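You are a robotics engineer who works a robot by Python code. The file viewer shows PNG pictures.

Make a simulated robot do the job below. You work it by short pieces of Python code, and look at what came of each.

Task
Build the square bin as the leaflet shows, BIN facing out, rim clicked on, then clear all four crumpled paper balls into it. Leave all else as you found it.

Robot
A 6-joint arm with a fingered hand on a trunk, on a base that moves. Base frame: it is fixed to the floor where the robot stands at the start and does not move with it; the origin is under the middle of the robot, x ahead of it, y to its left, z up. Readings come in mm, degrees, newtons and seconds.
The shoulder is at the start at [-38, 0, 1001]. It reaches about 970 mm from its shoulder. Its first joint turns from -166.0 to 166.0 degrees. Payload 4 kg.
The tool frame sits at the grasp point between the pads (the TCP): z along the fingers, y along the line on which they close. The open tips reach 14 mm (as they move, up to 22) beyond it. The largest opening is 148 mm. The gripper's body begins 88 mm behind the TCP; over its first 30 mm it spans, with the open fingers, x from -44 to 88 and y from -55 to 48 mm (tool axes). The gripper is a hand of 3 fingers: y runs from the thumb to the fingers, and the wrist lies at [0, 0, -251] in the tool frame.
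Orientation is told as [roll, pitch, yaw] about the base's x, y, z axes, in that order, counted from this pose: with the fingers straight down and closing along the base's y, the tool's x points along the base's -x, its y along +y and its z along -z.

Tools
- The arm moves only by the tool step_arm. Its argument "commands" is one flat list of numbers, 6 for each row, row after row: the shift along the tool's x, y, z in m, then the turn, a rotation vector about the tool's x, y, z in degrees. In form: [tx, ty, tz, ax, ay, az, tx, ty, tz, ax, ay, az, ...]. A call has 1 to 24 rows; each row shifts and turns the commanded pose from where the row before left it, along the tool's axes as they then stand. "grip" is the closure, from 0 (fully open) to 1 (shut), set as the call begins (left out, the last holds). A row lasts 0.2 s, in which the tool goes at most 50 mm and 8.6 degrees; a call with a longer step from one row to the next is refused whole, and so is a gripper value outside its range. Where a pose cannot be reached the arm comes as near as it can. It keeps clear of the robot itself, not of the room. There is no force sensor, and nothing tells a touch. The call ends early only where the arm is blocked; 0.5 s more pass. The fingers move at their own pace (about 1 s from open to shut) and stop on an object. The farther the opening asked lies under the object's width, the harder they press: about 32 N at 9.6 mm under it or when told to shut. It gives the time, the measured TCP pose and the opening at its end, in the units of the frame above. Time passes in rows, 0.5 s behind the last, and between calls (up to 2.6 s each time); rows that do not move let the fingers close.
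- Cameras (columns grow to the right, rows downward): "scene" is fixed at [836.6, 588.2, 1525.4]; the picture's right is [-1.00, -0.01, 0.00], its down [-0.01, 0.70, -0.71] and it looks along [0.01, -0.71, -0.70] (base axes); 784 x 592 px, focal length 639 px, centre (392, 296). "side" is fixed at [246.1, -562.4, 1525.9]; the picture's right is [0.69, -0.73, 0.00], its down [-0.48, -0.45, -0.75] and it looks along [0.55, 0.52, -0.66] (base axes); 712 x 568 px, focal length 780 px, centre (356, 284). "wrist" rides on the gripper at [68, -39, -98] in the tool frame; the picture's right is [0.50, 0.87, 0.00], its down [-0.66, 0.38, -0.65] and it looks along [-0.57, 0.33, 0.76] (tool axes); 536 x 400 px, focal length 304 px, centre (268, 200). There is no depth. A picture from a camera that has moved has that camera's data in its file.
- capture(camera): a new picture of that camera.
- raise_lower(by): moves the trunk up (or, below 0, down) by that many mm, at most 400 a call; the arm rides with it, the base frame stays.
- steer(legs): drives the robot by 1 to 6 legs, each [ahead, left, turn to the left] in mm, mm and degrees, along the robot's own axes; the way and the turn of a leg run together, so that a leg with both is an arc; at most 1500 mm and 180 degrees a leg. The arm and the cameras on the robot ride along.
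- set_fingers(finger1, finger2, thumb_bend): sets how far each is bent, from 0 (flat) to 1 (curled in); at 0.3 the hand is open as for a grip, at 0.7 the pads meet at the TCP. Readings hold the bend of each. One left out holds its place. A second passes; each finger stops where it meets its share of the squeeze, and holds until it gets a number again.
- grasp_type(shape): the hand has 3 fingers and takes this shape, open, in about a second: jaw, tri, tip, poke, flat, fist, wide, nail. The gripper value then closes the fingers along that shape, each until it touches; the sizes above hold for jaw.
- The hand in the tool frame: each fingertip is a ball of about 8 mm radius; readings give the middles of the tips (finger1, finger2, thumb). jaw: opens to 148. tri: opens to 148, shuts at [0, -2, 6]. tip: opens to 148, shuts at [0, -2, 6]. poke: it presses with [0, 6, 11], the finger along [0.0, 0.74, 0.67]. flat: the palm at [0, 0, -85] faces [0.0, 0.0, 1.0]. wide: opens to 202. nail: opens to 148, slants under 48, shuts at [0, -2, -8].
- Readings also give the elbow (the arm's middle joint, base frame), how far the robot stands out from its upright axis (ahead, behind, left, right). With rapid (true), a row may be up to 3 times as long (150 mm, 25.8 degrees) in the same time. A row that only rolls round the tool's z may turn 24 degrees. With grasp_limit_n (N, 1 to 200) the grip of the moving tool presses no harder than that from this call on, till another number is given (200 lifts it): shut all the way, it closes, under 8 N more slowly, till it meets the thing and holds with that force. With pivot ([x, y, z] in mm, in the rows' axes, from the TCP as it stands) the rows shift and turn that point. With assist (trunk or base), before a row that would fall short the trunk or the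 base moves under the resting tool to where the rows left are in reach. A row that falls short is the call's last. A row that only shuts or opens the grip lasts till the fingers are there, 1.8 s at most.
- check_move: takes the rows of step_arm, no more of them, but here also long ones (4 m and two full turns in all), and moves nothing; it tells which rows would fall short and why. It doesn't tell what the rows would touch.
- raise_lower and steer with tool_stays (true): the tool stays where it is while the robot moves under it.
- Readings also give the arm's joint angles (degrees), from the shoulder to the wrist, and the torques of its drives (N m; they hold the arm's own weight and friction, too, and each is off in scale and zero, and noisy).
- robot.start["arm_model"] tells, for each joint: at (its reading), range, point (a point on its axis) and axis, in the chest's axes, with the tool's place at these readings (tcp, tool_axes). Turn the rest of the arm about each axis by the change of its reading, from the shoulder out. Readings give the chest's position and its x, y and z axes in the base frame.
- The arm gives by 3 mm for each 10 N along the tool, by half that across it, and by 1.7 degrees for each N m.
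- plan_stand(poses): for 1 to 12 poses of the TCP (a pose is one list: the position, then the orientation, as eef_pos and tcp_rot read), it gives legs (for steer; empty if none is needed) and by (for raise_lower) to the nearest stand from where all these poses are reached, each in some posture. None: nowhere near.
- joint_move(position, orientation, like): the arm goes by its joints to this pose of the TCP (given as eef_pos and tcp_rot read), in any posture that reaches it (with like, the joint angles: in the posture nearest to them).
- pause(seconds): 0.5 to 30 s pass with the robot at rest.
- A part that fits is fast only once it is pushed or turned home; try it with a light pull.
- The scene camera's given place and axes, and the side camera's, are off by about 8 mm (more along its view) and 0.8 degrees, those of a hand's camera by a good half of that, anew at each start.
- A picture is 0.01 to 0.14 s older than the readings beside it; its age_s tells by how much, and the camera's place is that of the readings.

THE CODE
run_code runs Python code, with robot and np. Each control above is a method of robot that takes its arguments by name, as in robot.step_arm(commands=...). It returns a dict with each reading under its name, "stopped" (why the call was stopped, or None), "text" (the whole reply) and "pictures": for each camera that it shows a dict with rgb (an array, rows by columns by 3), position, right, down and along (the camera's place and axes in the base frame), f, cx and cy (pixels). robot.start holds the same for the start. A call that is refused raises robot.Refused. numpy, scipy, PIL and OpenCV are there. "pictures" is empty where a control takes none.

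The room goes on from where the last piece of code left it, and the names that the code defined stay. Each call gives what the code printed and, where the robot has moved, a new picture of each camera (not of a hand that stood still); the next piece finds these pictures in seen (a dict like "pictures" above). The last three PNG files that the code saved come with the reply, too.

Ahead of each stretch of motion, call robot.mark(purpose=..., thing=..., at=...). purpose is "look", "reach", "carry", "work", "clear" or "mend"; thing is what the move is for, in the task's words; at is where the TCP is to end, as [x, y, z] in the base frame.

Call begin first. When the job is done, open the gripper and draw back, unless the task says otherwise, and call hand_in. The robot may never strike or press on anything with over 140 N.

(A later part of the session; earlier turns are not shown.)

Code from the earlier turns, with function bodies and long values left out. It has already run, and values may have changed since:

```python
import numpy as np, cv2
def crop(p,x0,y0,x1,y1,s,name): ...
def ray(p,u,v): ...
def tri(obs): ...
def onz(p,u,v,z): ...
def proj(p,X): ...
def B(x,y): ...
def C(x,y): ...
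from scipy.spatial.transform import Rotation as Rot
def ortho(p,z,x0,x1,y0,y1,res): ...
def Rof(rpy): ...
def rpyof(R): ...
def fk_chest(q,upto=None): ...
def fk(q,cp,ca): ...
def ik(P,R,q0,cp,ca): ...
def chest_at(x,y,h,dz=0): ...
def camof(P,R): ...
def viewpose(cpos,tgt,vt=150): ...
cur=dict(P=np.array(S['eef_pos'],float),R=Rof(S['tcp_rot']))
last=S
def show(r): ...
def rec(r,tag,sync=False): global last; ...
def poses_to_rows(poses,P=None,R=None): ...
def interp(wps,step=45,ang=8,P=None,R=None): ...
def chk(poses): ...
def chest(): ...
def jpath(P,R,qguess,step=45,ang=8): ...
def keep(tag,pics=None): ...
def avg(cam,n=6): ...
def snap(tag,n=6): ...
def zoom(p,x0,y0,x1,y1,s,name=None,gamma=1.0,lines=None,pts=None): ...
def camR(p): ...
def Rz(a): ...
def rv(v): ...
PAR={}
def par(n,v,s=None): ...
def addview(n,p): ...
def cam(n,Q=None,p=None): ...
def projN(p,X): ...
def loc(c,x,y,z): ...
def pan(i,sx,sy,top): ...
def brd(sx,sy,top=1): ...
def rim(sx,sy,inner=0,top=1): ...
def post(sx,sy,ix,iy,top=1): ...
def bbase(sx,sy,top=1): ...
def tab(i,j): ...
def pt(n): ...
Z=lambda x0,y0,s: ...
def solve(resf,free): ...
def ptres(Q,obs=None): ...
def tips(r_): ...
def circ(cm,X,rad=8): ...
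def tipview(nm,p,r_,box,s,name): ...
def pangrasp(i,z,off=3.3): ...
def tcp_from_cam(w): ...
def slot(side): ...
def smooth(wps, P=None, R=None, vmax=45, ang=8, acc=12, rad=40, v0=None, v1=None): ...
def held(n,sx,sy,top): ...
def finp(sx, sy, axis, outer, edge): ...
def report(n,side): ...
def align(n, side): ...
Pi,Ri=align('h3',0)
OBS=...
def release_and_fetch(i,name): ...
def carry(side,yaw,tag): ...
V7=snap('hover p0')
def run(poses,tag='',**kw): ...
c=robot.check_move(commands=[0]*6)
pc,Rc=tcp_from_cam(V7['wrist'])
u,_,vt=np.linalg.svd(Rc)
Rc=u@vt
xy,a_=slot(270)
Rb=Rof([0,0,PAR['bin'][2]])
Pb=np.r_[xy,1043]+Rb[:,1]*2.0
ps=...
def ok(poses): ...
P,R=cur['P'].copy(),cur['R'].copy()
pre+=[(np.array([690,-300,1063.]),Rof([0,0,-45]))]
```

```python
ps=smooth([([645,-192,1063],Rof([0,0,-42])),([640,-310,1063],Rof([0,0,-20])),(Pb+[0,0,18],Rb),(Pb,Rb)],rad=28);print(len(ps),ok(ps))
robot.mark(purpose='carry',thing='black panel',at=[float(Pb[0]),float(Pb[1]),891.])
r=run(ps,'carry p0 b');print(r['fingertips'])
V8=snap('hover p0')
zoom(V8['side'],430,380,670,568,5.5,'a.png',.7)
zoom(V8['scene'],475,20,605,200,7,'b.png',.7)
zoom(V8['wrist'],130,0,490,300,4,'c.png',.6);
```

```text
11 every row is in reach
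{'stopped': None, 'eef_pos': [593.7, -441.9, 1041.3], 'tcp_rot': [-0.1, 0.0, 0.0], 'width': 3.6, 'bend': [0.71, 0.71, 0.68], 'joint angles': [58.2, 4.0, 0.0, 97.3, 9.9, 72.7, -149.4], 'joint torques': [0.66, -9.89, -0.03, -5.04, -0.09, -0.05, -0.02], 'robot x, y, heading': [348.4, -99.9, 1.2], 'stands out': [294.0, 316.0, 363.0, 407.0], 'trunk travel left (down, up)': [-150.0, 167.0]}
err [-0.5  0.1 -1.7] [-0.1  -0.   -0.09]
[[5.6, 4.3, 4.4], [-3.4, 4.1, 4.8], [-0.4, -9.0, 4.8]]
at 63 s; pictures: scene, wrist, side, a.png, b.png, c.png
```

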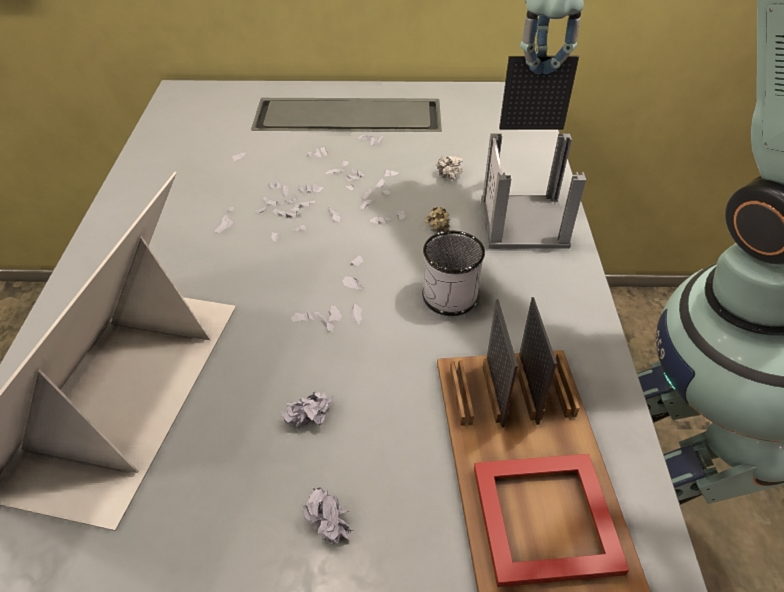

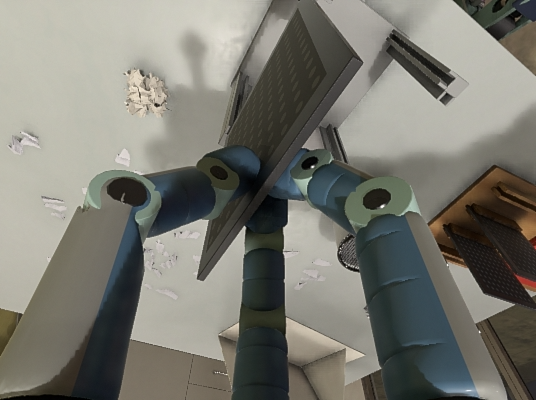

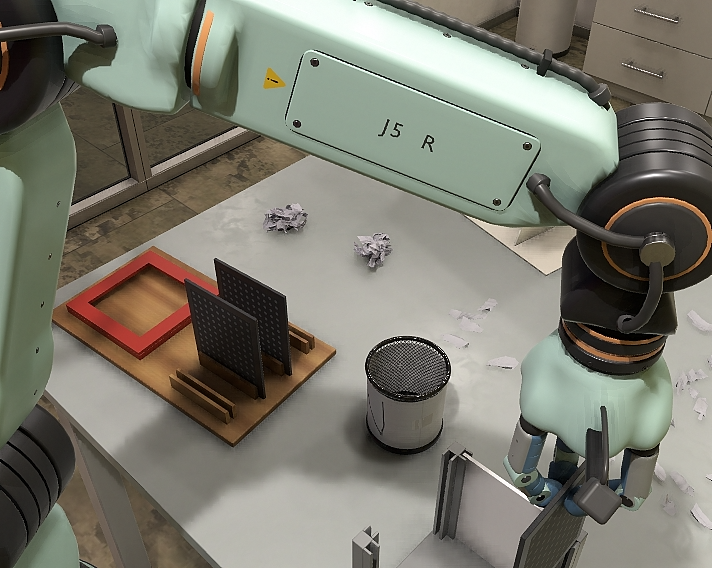

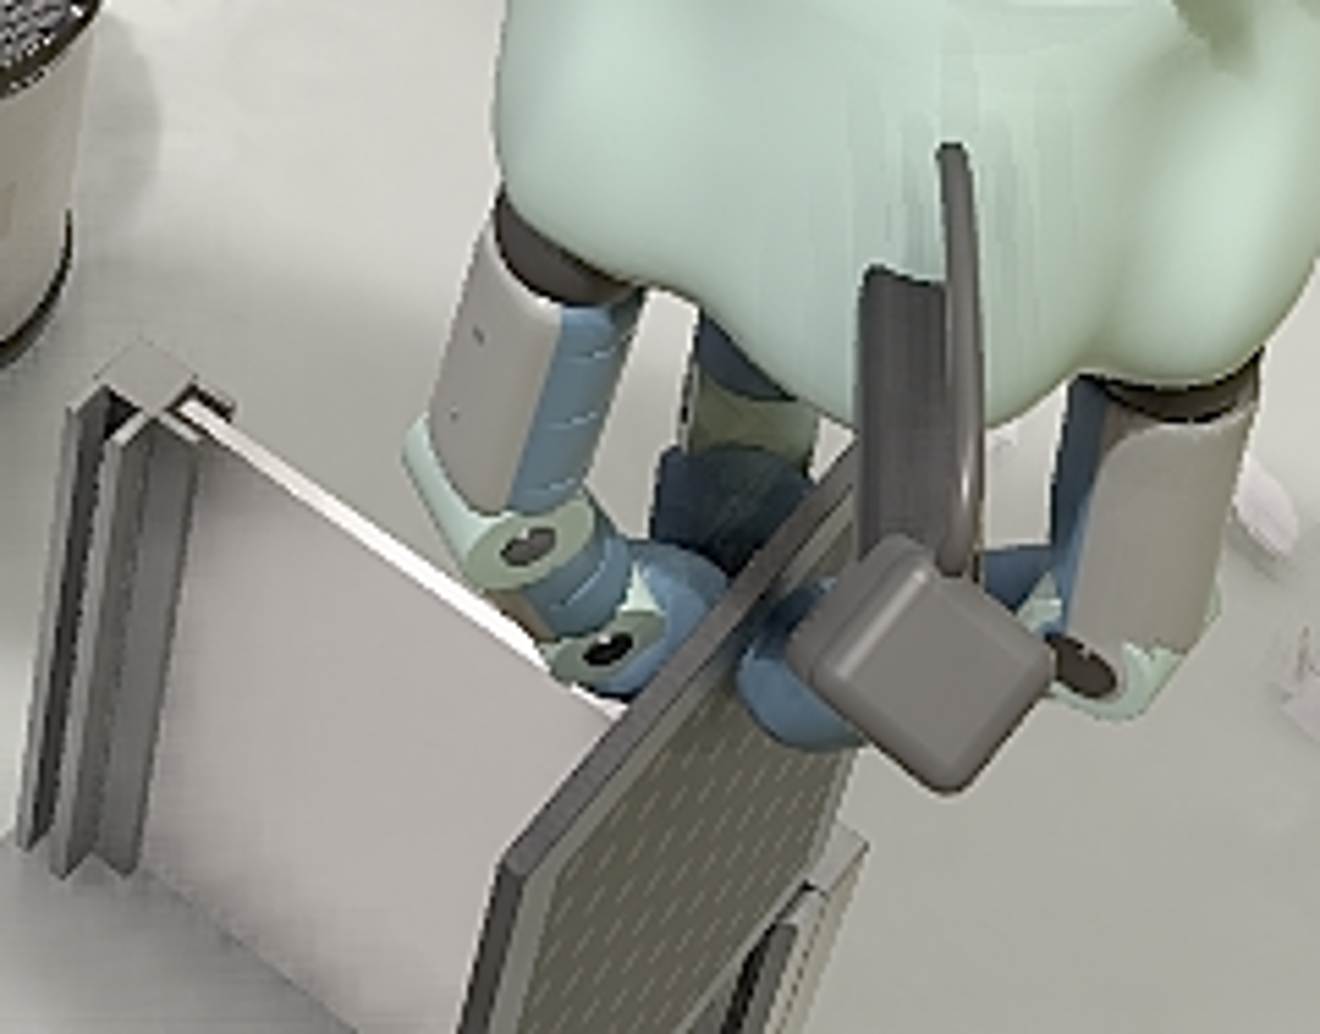

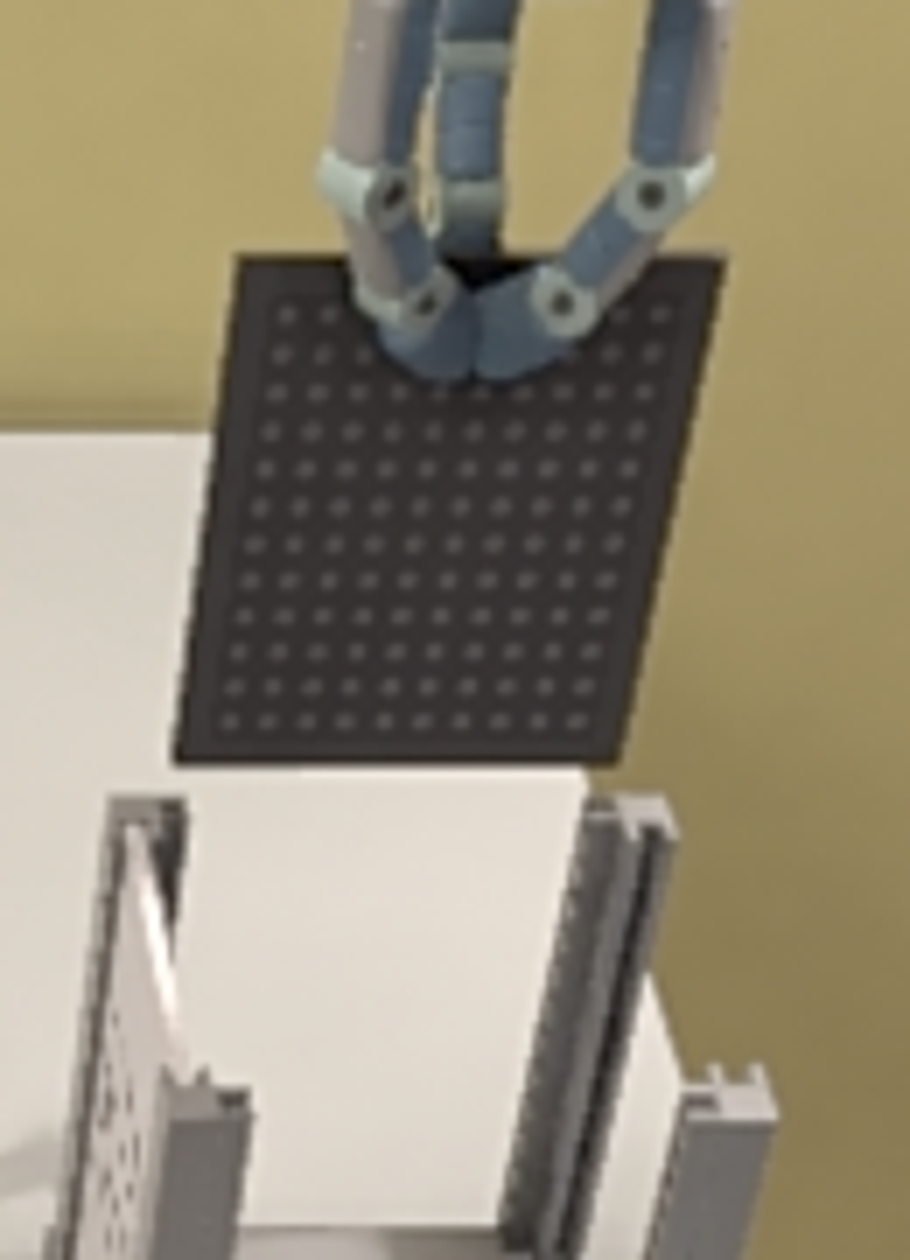

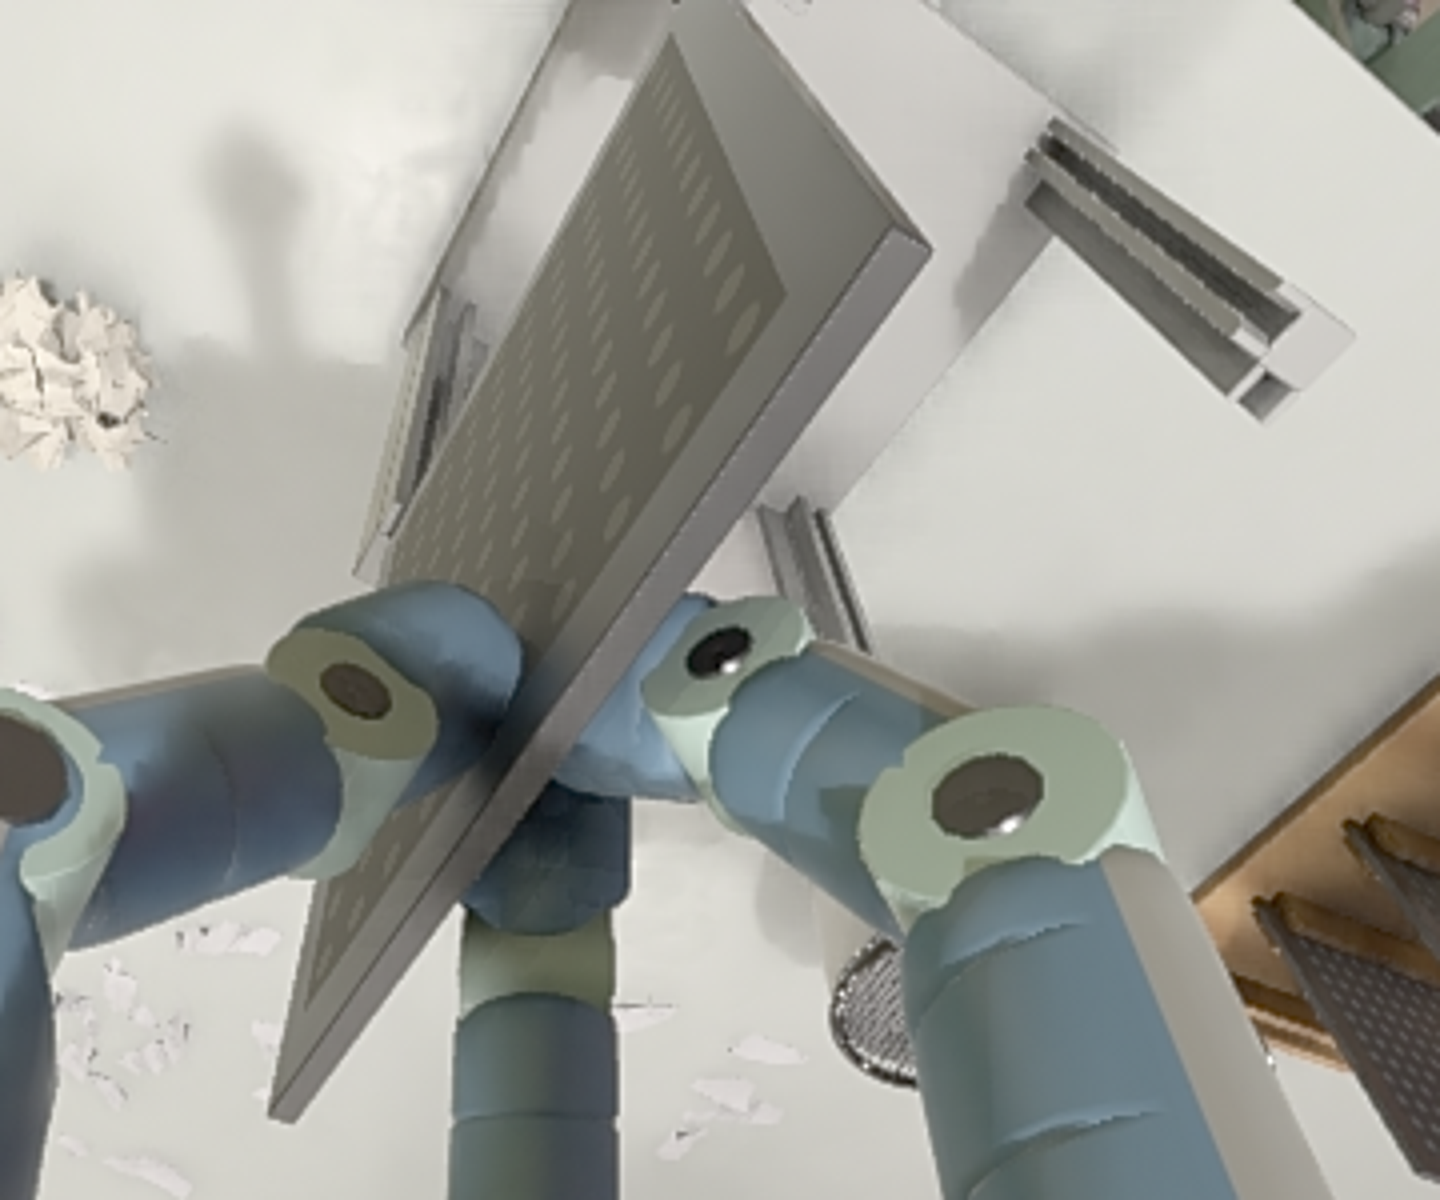

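```python
from scipy.ndimage import map_coordinates,gaussian_filter
def edge(view,pic,fa,fb,t0=0.1,t1=0.9,n=12,srch=1.6):
    cm=cam(view);A,B_=fa(PAR),fb(PAR);img=np.asarray(pic['rgb']).astype(float)
    ua,ub=proj(cm,A),proj(cm,B_);d=(ub-ua)/np.linalg.norm(ub-ua);nn=np.array([-d[1],d[0]]);out=[]
    s=np.arange(-srch-1,srch+1.01,0.1)
    for t in np.linspace(t0,t1,n):
        c=proj(cm,A+(B_-A)*t)
        if not(3<c[0]<img.shape[1]-3 and 3<c[1]<img.shape[0]-3): continue
        q=c[None,None]+s[:,None,None]*nn+np.linspace(-2,2,5)[None,:,None]*d-0.5
        pr=np.stack([map_coordinates(img[...,k],[q[...,1],q[...,0]],order=1).mean(1) for k in range(3)],1)
        g=np.linalg.norm(gaussian_filter(pr,[5,0],order=[1,0],mode='nearest'),axis=1)*10
        i=10+np.argmax(g[10:-10])
        if i in(10,len(s)-11) or g[i]<4: continue
        out.append(c+s[i]*nn)
    return (view,fa,fb,np.array(out))
EDG=[]
def edres(Q,E):
    cs={n:cam(n,Q) for n in set(e[0] for e in E)};r=[]
    for v,fa,fb,p in E:
        if len(p)<3: continue
        ua,ub=proj(cs[v],fa(Q)),proj(cs[v],fb(Q));d=(ub-ua)/np.linalg.norm(ub-ua)
        r.append(((p-ua)@np.array([-d[1],d[0]]))*np.sqrt(3/len(p)))
    return np.concatenate(r) if r else np.zeros(0)
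def allres(Q): return np.r_[ptres(Q)/0.4,edres(Q,EDG)/0.25]
par('h0',[594,-444,1054,0,0,270],50)
addview('w8',V8['wrist']);a=Z(430,380,5.5);b=Z(475,20,7);c=Z(130,0,4);H=lambda *x:held('h0',*x)
new=[('side',H(-1,-1,1),a(500,863)),('side',H(1,-1,1),a(523,876)),('scene',H(1,1,1),b(237,254)),('scene',H(0,-1,1),b(727,255)),('scene',H(-1,1,0),b(174,766)),('scene',H(-1,-1,0),b(618,766)),
('w8',H(1,-1,1),c(893,223)),('w8',H(-1,-1,1),c(934,249)),('w8',H(1,1,1),c(267,1116)),('w8',H(-1,1,1),c(293,1123)),('w8',H(1,1,0),c(385,551)),
('w8',post(-1,1,0,0),c(1357,333)),('w8',post(-1,1,1,0),c(1300,391)),('w8',post(-1,1,1,1),c(1260,357)),('w8',post(1,-1,0,0),c(354,573)),('w8',finp(-1,1,0,1,1),c(1266,426))]
OBS+=new
SDV=solve(allres,PAR.keys());report('h0',270)
EDG+=[edge('w8',V8['wrist'],H(1,1,0),H(1,-1,0),.1,.85),edge('w8',V8['wrist'],H(-1,-1,0),H(-1,-1,1),.4,.95),edge('w8',V8['wrist'],H(-1,-1,1),H(-1,1,1),.03,.25),
 edge('side',V8['side'],H(1,1,0),H(1,-1,0),.1,.9),edge('side',V8['side'],H(-1,-1,1),H(-1,1,1),.03,.25),edge('side',V8['side'],H(-1,-1,1),H(-1,-1,0),.03,.3),
 edge('scene',V8['scene'],H(-1,1,0),H(-1,-1,0)),edge('scene',V8['scene'],H(1,1,0),H(1,1,1)),edge('scene',V8['scene'],H(-1,-1,0),H(-1,-1,1))]
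print([len(e[3]) for e in EDG])
SDV=solve(allres,PAR.keys());report('h0',270)
for n in ['pdim','bin','h0','v_w8']: print(n,PAR[n].round(2),SDV[n].round(2))
print(ptres(PAR,new).round(1).reshape(-1,2).T,[edres(PAR,[e]).mean().round(2) for e in EDG])
```

```text
bot 1 [ 2.01 58.13 11.25]
bot -1 [  3.45 -59.58  11.62]
top 1 [  0.89  58.55 149.18]
top -1 [  2.33 -59.16 149.55]
groove bottoms at 60.64 half groove 4.03
[7, 12, 12, 3, 12, 10, 12, 12, 12]
bot 1 [ 2.28 58.39 11.27]
bot -1 [  3.38 -59.15  11.41]
top 1 [  1.28  58.55 149.3 ]
top -1 [  2.38 -58.99 149.45]
groove bottoms at 60.58 half groove 4.03
pdim [117.54   3.54 898.82] [0.24 0.09 2.76]
bin [ 593.44 -375.88    0.09   73.06   12.48  903.83   75.09  763.93] [0.59 0.57 0.08 0.17 0.08 2.79 0.38 2.89]
h0 [ 593.32 -444.53 1053.2    -0.41    0.07  270.62] [0.6  0.6  2.78 0.08 0.1  0.11]
v_w8 [-0.65 -0.2  -0.87  0.05  0.04  0.  ] [0.65 0.57 0.55 0.07 0.07 0.07]
[[-0.1  0.3  0.   0.3 -0.5  0.3  0.6  0.4  0.   0.3 -0.3  0.1  0.7  0.  -0.4  0.2]
 [-0.7  0.2 -0.5 -0.3  0.3  0.2  0.2  0.5 -0.3  0.   0.5  0.4 -0.4  0.2  0.3 -0.2]] [np.float64(0.09), np.float64(0.0), np.float64(-0.08), np.float64(0.14), np.float64(-0.03), np.float64(-0.04), np.float64(0.02), np.float64(0.04), np.float64(-0.07)]
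at 63 s; pictures: none, as the robot has not moved
```

```python
def enter(n,side):
    global Pi,Ri
    Pi,Ri=align(n,side);print(Pi,cur['P'])
    ps=[((cur['P']+2*(Pi+[0,0,5]))/3,Ri),(Pi+[0,0,5],Ri),(Pi+[0,0,2],Ri),(Pi+[0,0,-2],Ri),(Pi+[0,0,-7],Ri),(Pi+[0,0,-12],Ri)]
    robot.mark(purpose='work',thing='black panel',at=[float(Pi[0]),float(Pi[1]),float(Pi[2]-140)])
    r=run(ps,'enter '+n);print(r['fingertips'])
enter('h0',270)
V9=snap('enter p0',3)
zoom(V9['scene'],475,20,605,200,6,'b.png',.7)
zoom(V9['wrist'],130,0,490,300,3,'c.png',.6);
```

```text
dR [ 0.41 -0.07 -0.54]
[ 594.48042744 -440.14525164 1031.68547967] [ 594.22807671 -442.04183761 1043.        ]
{'stopped': None, 'eef_pos': [592.9, -438.9, 1019.8], 'tcp_rot': [0.1, 0.0, -0.5], 'width': 3.6, 'bend': [0.71, 0.71, 0.68], 'joint angles': [57.7, 4.5, 0.0, 100.2, 10.3, 69.7, -149.1], 'joint torques': [0.87, -9.22, -0.29, -5.07, -0.03, -0.08, -0.07], 'robot x, y, heading': [348.4, -99.9, 1.2], 'stands out': [293.0, 316.0, 363.0, 405.0], 'trunk travel left (down, up)': [-150.0, 167.0]}
err [-1.6  1.2  0.1] [-0.31  0.07 -0.05]
[[5.6, 4.3, 4.4], [-3.4, 4.1, 4.8], [-0.4, -9.0, 4.8]]
at 64 s; pictures: scene, wrist, side, b.png, c.png
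```

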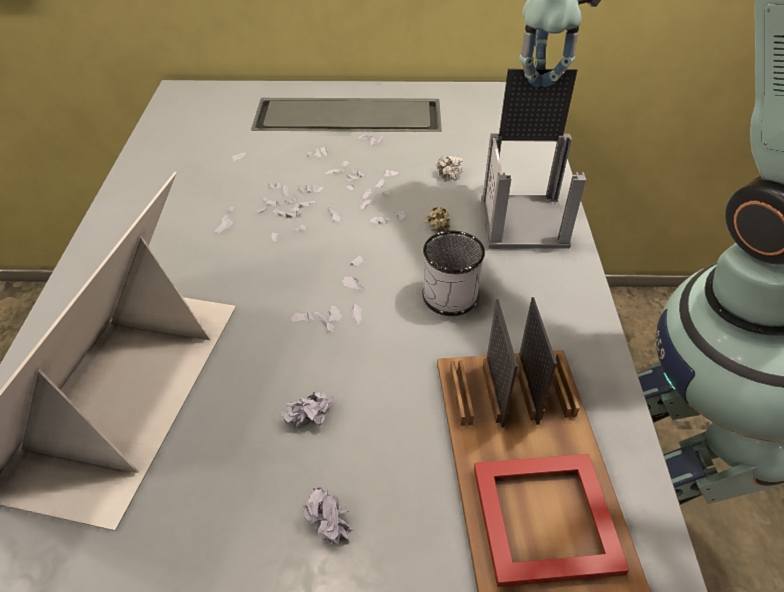

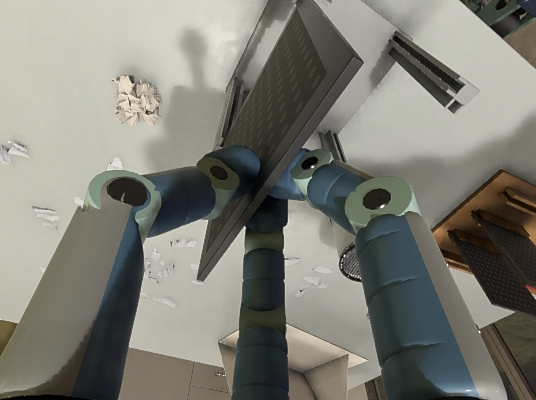

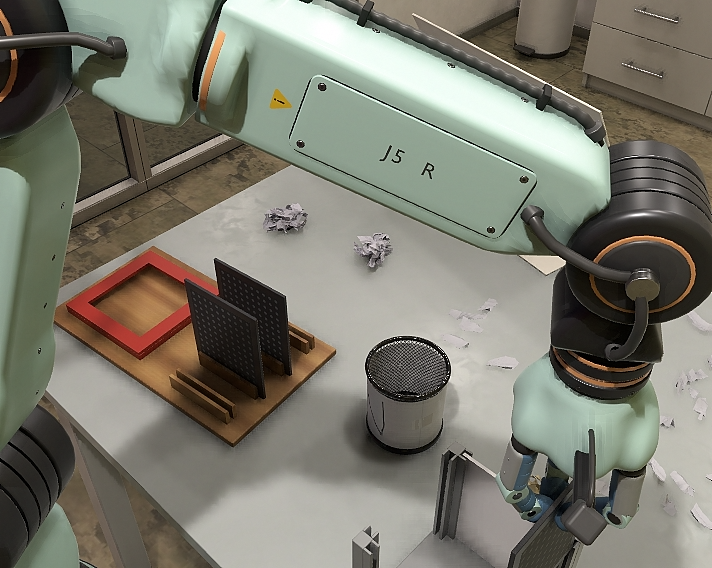

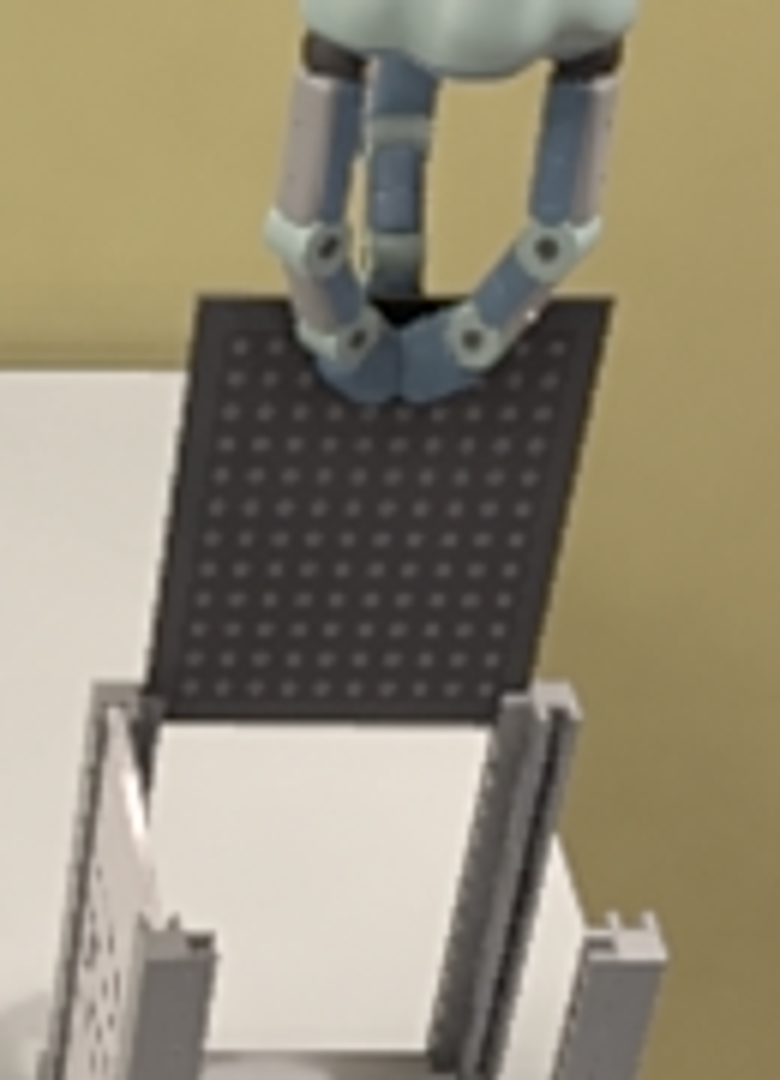

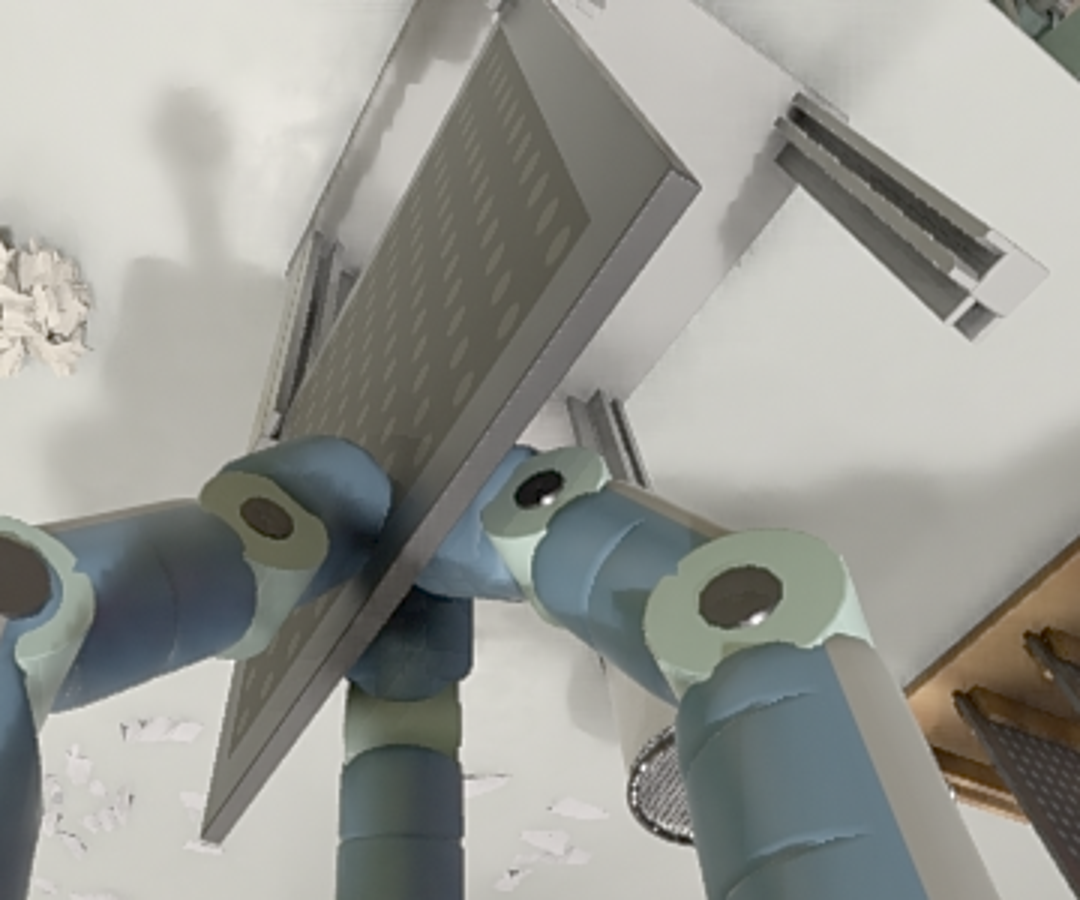

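```python
def slide(tag):
    ps=[(Pi+[0,0,-d],Ri) for d in (18,26,36,50,68,86,104,119,130,136,139,141)]
    r=run(ps,tag);print(r['fingertips'])
slide('slide p0')
V10=snap('seated p0',3)
zoom(V10['scene'],470,90,600,260,6,'b.png',.8)
zoom(V10['wrist'],0,0,536,400,2.5,'c.png',.6);
```

```text
{'stopped': None, 'eef_pos': [594.7, -441.1, 892.7], 'tcp_rot': [0.1, 0.0, -0.5], 'width': 3.6, 'bend': [0.71, 0.71, 0.68], 'joint angles': [54.8, 12.8, 0.0, 111.4, 12.3, 50.0, -150.5], 'joint torques': [0.49, -11.04, 0.0, -4.05, 0.01, -0.31, -0.02], 'robot x, y, heading': [348.4, -99.9, 1.2], 'stands out': [297.0, 316.0, 363.0, 408.0], 'trunk travel left (down, up)': [-150.0, 167.0]}
err [ 0.2 -1.   2. ] [-0.31  0.07 -0.05]
[[5.6, 4.3, 4.4], [-3.4, 4.1, 4.8], [-0.4, -9.0, 4.8]]
at 67 s; pictures: scene, wrist, side, b.png, c.png
```

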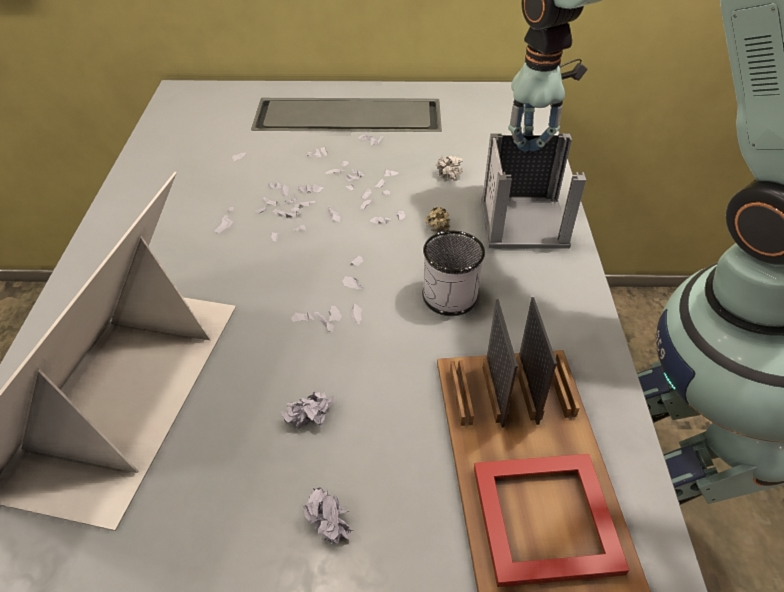

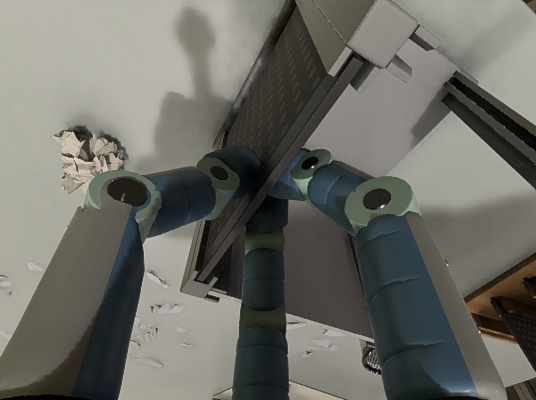

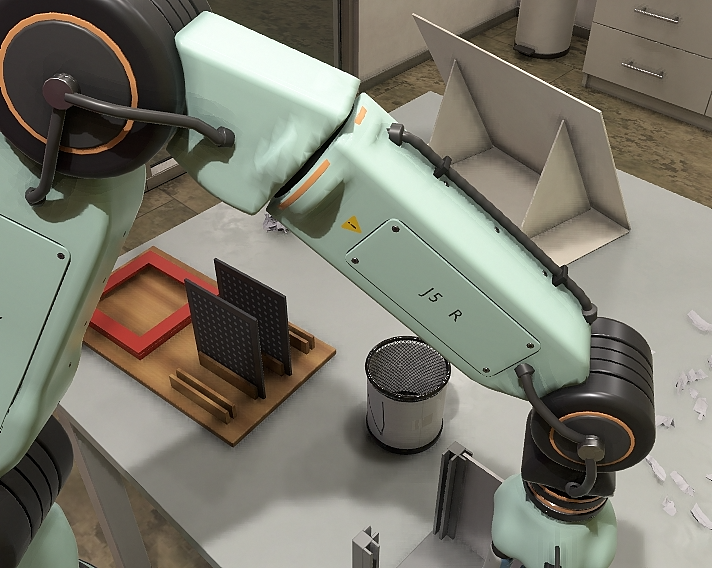

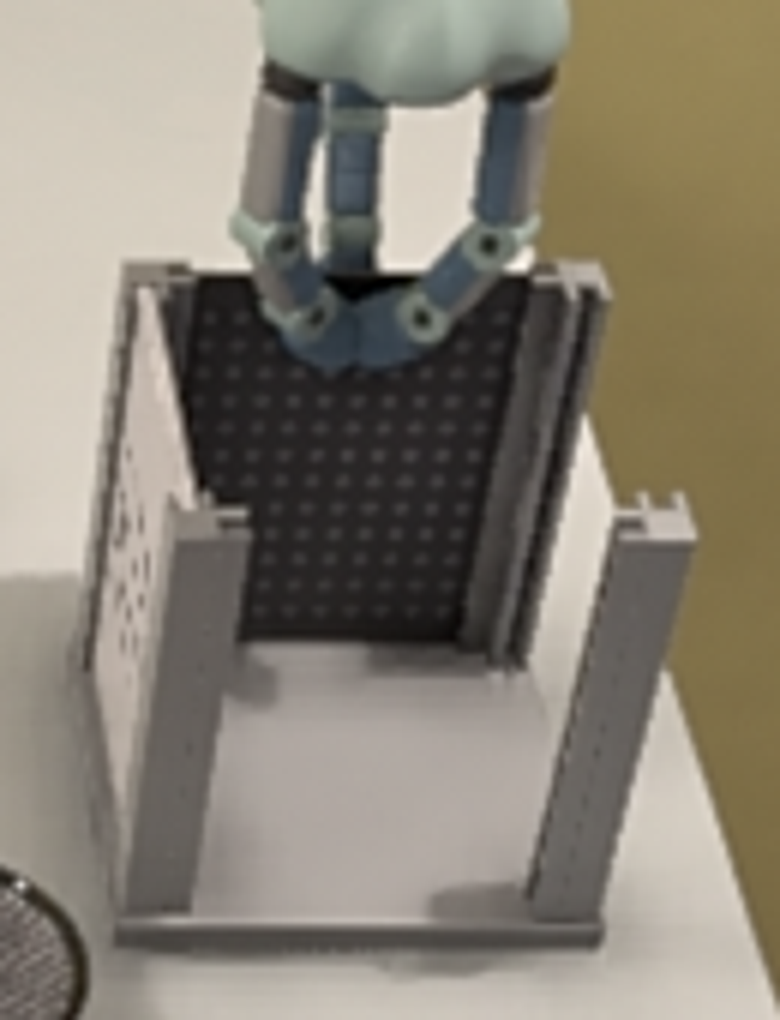

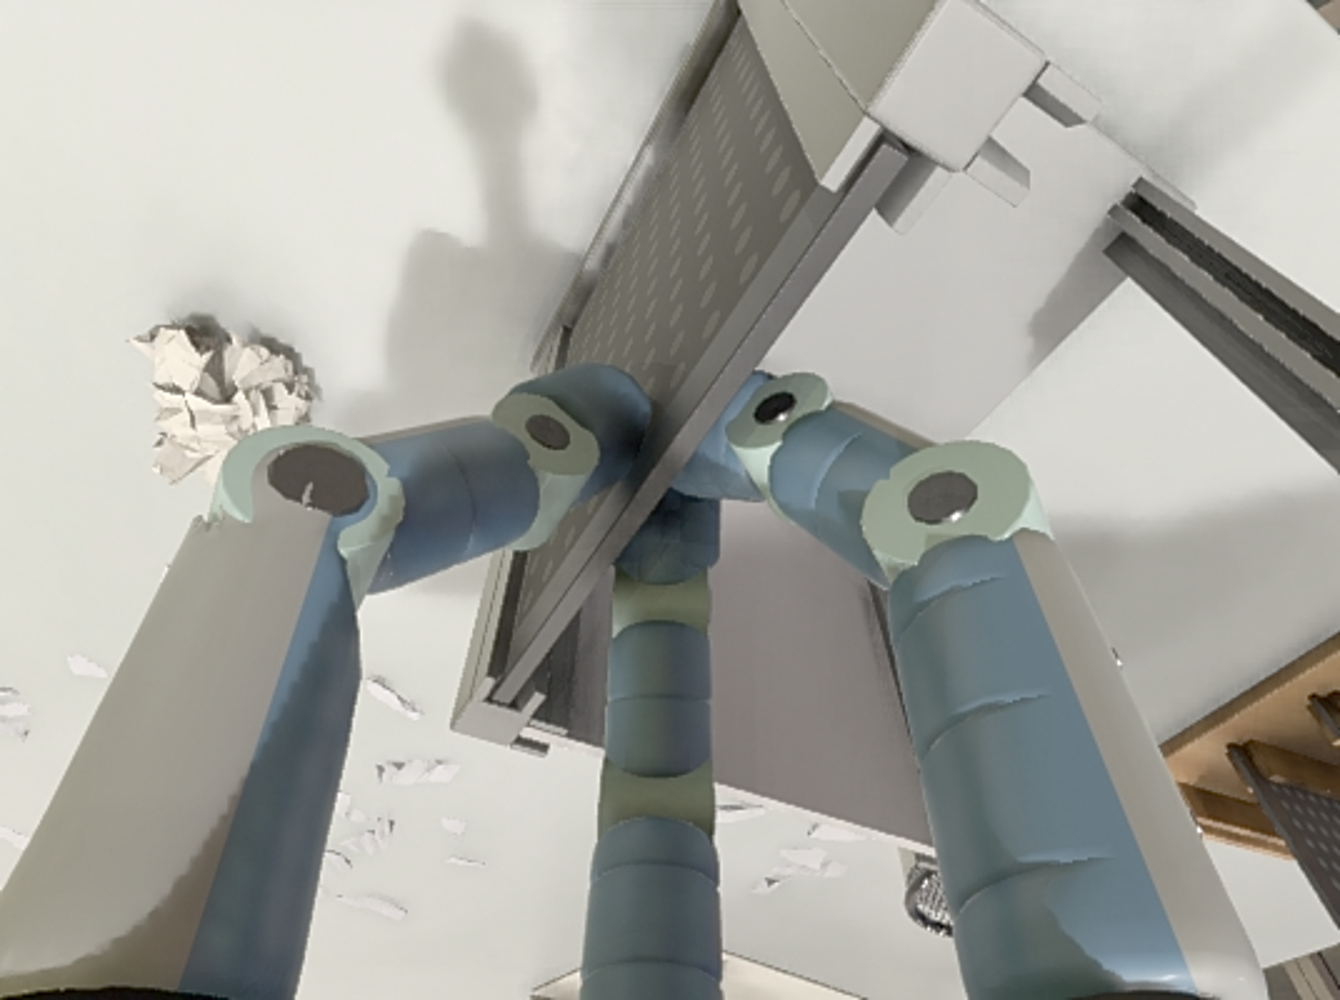

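```python
def release_and_fetch(i,name):
    P,R=cur['P'].copy(),cur['R'].copy()
    G,Rg=pangrasp(i,888.5,3.0)
    ps=smooth([(np.r_[P[:2],960],R),(np.r_[G[:2],960],Rg),(G,Rg)],v0=10,v1=6,rad=22)
    t=ok(ps);print(len(ps),t);assert 'every' in t
    robot.mark(purpose='clear',thing=name,at=[float(P[0]),float(P[1]),955.])
    r=run([(P,R)],'release',grip=0.82);print(r['fingertips'])
    assert r['width']>15
    robot.mark(purpose='reach',thing='black panel',at=[float(x) for x in G])
    r=run(ps,'to pan%d'%i)
    r=run([(G,Rg)],'grip pan%d'%i,grip=1.0);print(r['fingertips']);return r
r=release_and_fetch(1,'black panel')
```

```text
18 every row is in reach
{'stopped': None, 'eef_pos': [594.7, -441.1, 892.5], 'tcp_rot': [0.1, 0.0, -0.5], 'width': 28.9, 'bend': [0.63, 0.63, 0.62], 'joint angles': [54.8, 12.8, 0.0, 111.4, 12.3, 50.0, -150.5], 'joint torques': [1.32, -11.12, -0.5, -3.82, -0.11, -0.05, -0.08], 'robot x, y, heading': [348.4, -99.9, 1.2], 'stands out': [302.0, 316.0, 363.0, 414.0], 'trunk travel left (down, up)': [-150.0, 167.0]}
err [ 0.2 -1.   1.8] [-0.31  0.07 -0.05]
[[18.0, 11.3, 5.8], [-17.8, 11.8, 5.3], [0.2, -21.5, 5.8]]
{'stopped': None, 'eef_pos': [647.0, 29.2, 886.7], 'tcp_rot': [-0.2, -0.3, -84.2], 'width': 28.9, 'bend': [0.63, 0.63, 0.62], 'joint angles': [-21.5, -1.1, 0.0, 127.4, -6.3, 43.6, 21.2], 'joint torques': [-1.07, -8.21, -0.14, -3.51, -0.06, -0.03, -0.12], 'robot x, y, heading': [348.4, -99.9, 1.2], 'stands out': [363.0, 316.0, 363.0, 260.0], 'trunk travel left (down, up)': [-150.0, 167.0]}
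err [ 0.2 -0.8 -1.8] [-0.32  0.17  0.05]
{'stopped': None, 'eef_pos': [647.0, 29.4, 887.0], 'tcp_rot': [-0.2, -0.2, -84.2], 'width': 5.4, 'bend': [0.7, 0.69, 0.67], 'joint angles': [-21.6, -1.1, 0.0, 127.4, -6.3, 43.6, 21.2], 'joint torques': [-0.86, -8.24, -0.25, -3.53, -0.03, -0.12, -0.04], 'robot x, y, heading': [348.4, -99.9, 1.2], 'stands out': [363.0, 316.0, 363.0, 260.0], 'trunk travel left (down, up)': [-150.0, 167.0]}
err [ 0.2 -0.6 -1.5] [-0.22  0.18  0.05]
[[4.6, 4.5, 6.5], [-9.0, 5.4, 5.3], [0.3, -13.0, 6.6]]
at 74 s; pictures: scene, wrist, side
```

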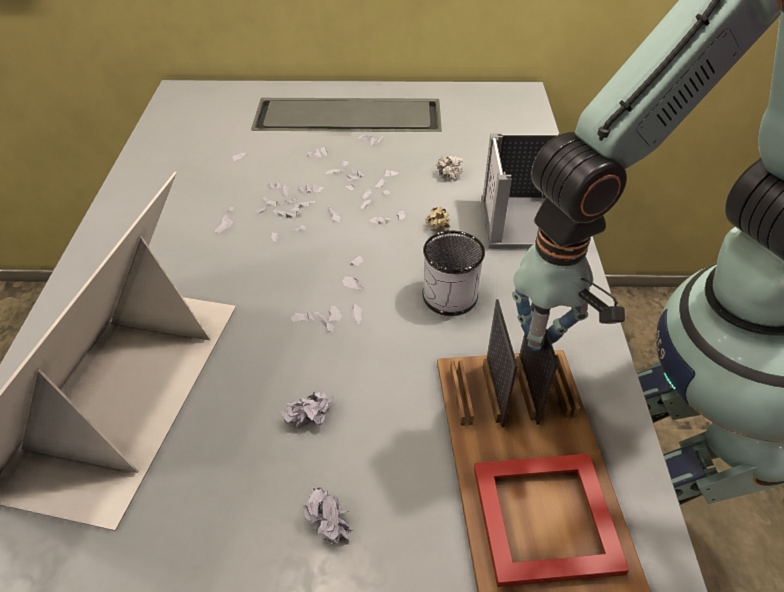

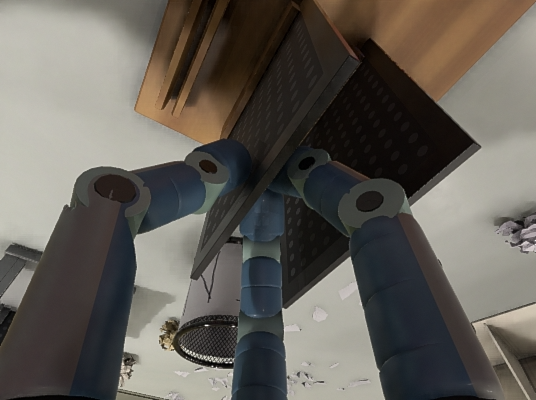

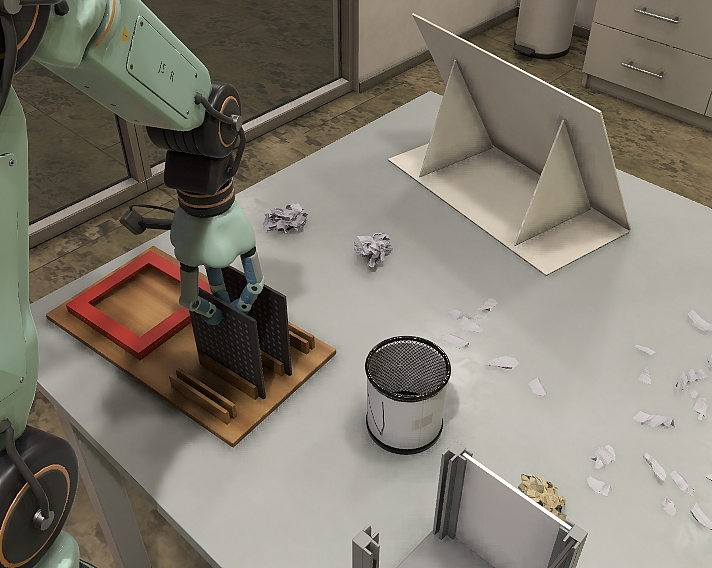

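```python
def carry(side,yaw,tag,mids):
    xy,a_=slot(side);Rb=Rof([0,0,PAR['bin'][2]+yaw]);Pb=np.r_[xy,1043]+Rb[:,1]*2.3
    P,R=cur['P'].copy(),cur['R'].copy();y0=rpyof(R)[2]
    ps=smooth([(P+[0,0,172],R)]+[([m[0],m[1],1060],Rof([0,0,y0+(yaw-y0)*m[2]])) for m in mids]+[(Pb+[0,0,17],Rb),(Pb,Rb)],v0=8,rad=25);print(len(ps))
    robot.mark(purpose='carry',thing='black panel',at=[float(Pb[0]),float(Pb[1]),891.])
    r=run(ps,tag);print(r['fingertips']);return r
r=carry(180,-90,'carry p1',[(660,-130,.35),(630,-260,.7)])
V11=snap('hover p1')
zoom(V11['side'],320,380,560,568,5.5,'a.png',.7)
zoom(V11['scene'],520,30,640,200,7,'b.png',.7)
zoom(V11['wrist'],130,0,490,300,4,'c.png',.6);
```

```text
18
{'stopped': None, 'eef_pos': [529.3, -375.5, 1040.3], 'tcp_rot': [0.1, -0.1, -90.0], 'width': 5.3, 'bend': [0.71, 0.71, 0.68], 'joint angles': [61.4, -9.6, 0.0, 113.8, 10.6, 70.3, -63.3], 'joint torques': [-0.04, -5.67, -0.06, -5.39, -0.03, -0.13, -0.06], 'robot x, y, heading': [348.4, -99.9, 1.2], 'stands out': [260.0, 316.0, 363.0, 332.0], 'trunk travel left (down, up)': [-150.0, 167.0]}
err [ 0.4  0.5 -2.7] [-0.1  -0.1  -0.09]
[[3.5, 3.7, 5.6], [-6.5, 4.5, 4.3], [0.4, -9.7, 4.9]]
at 78 s; pictures: scene, wrist, side, a.png, b.png, c.png
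```

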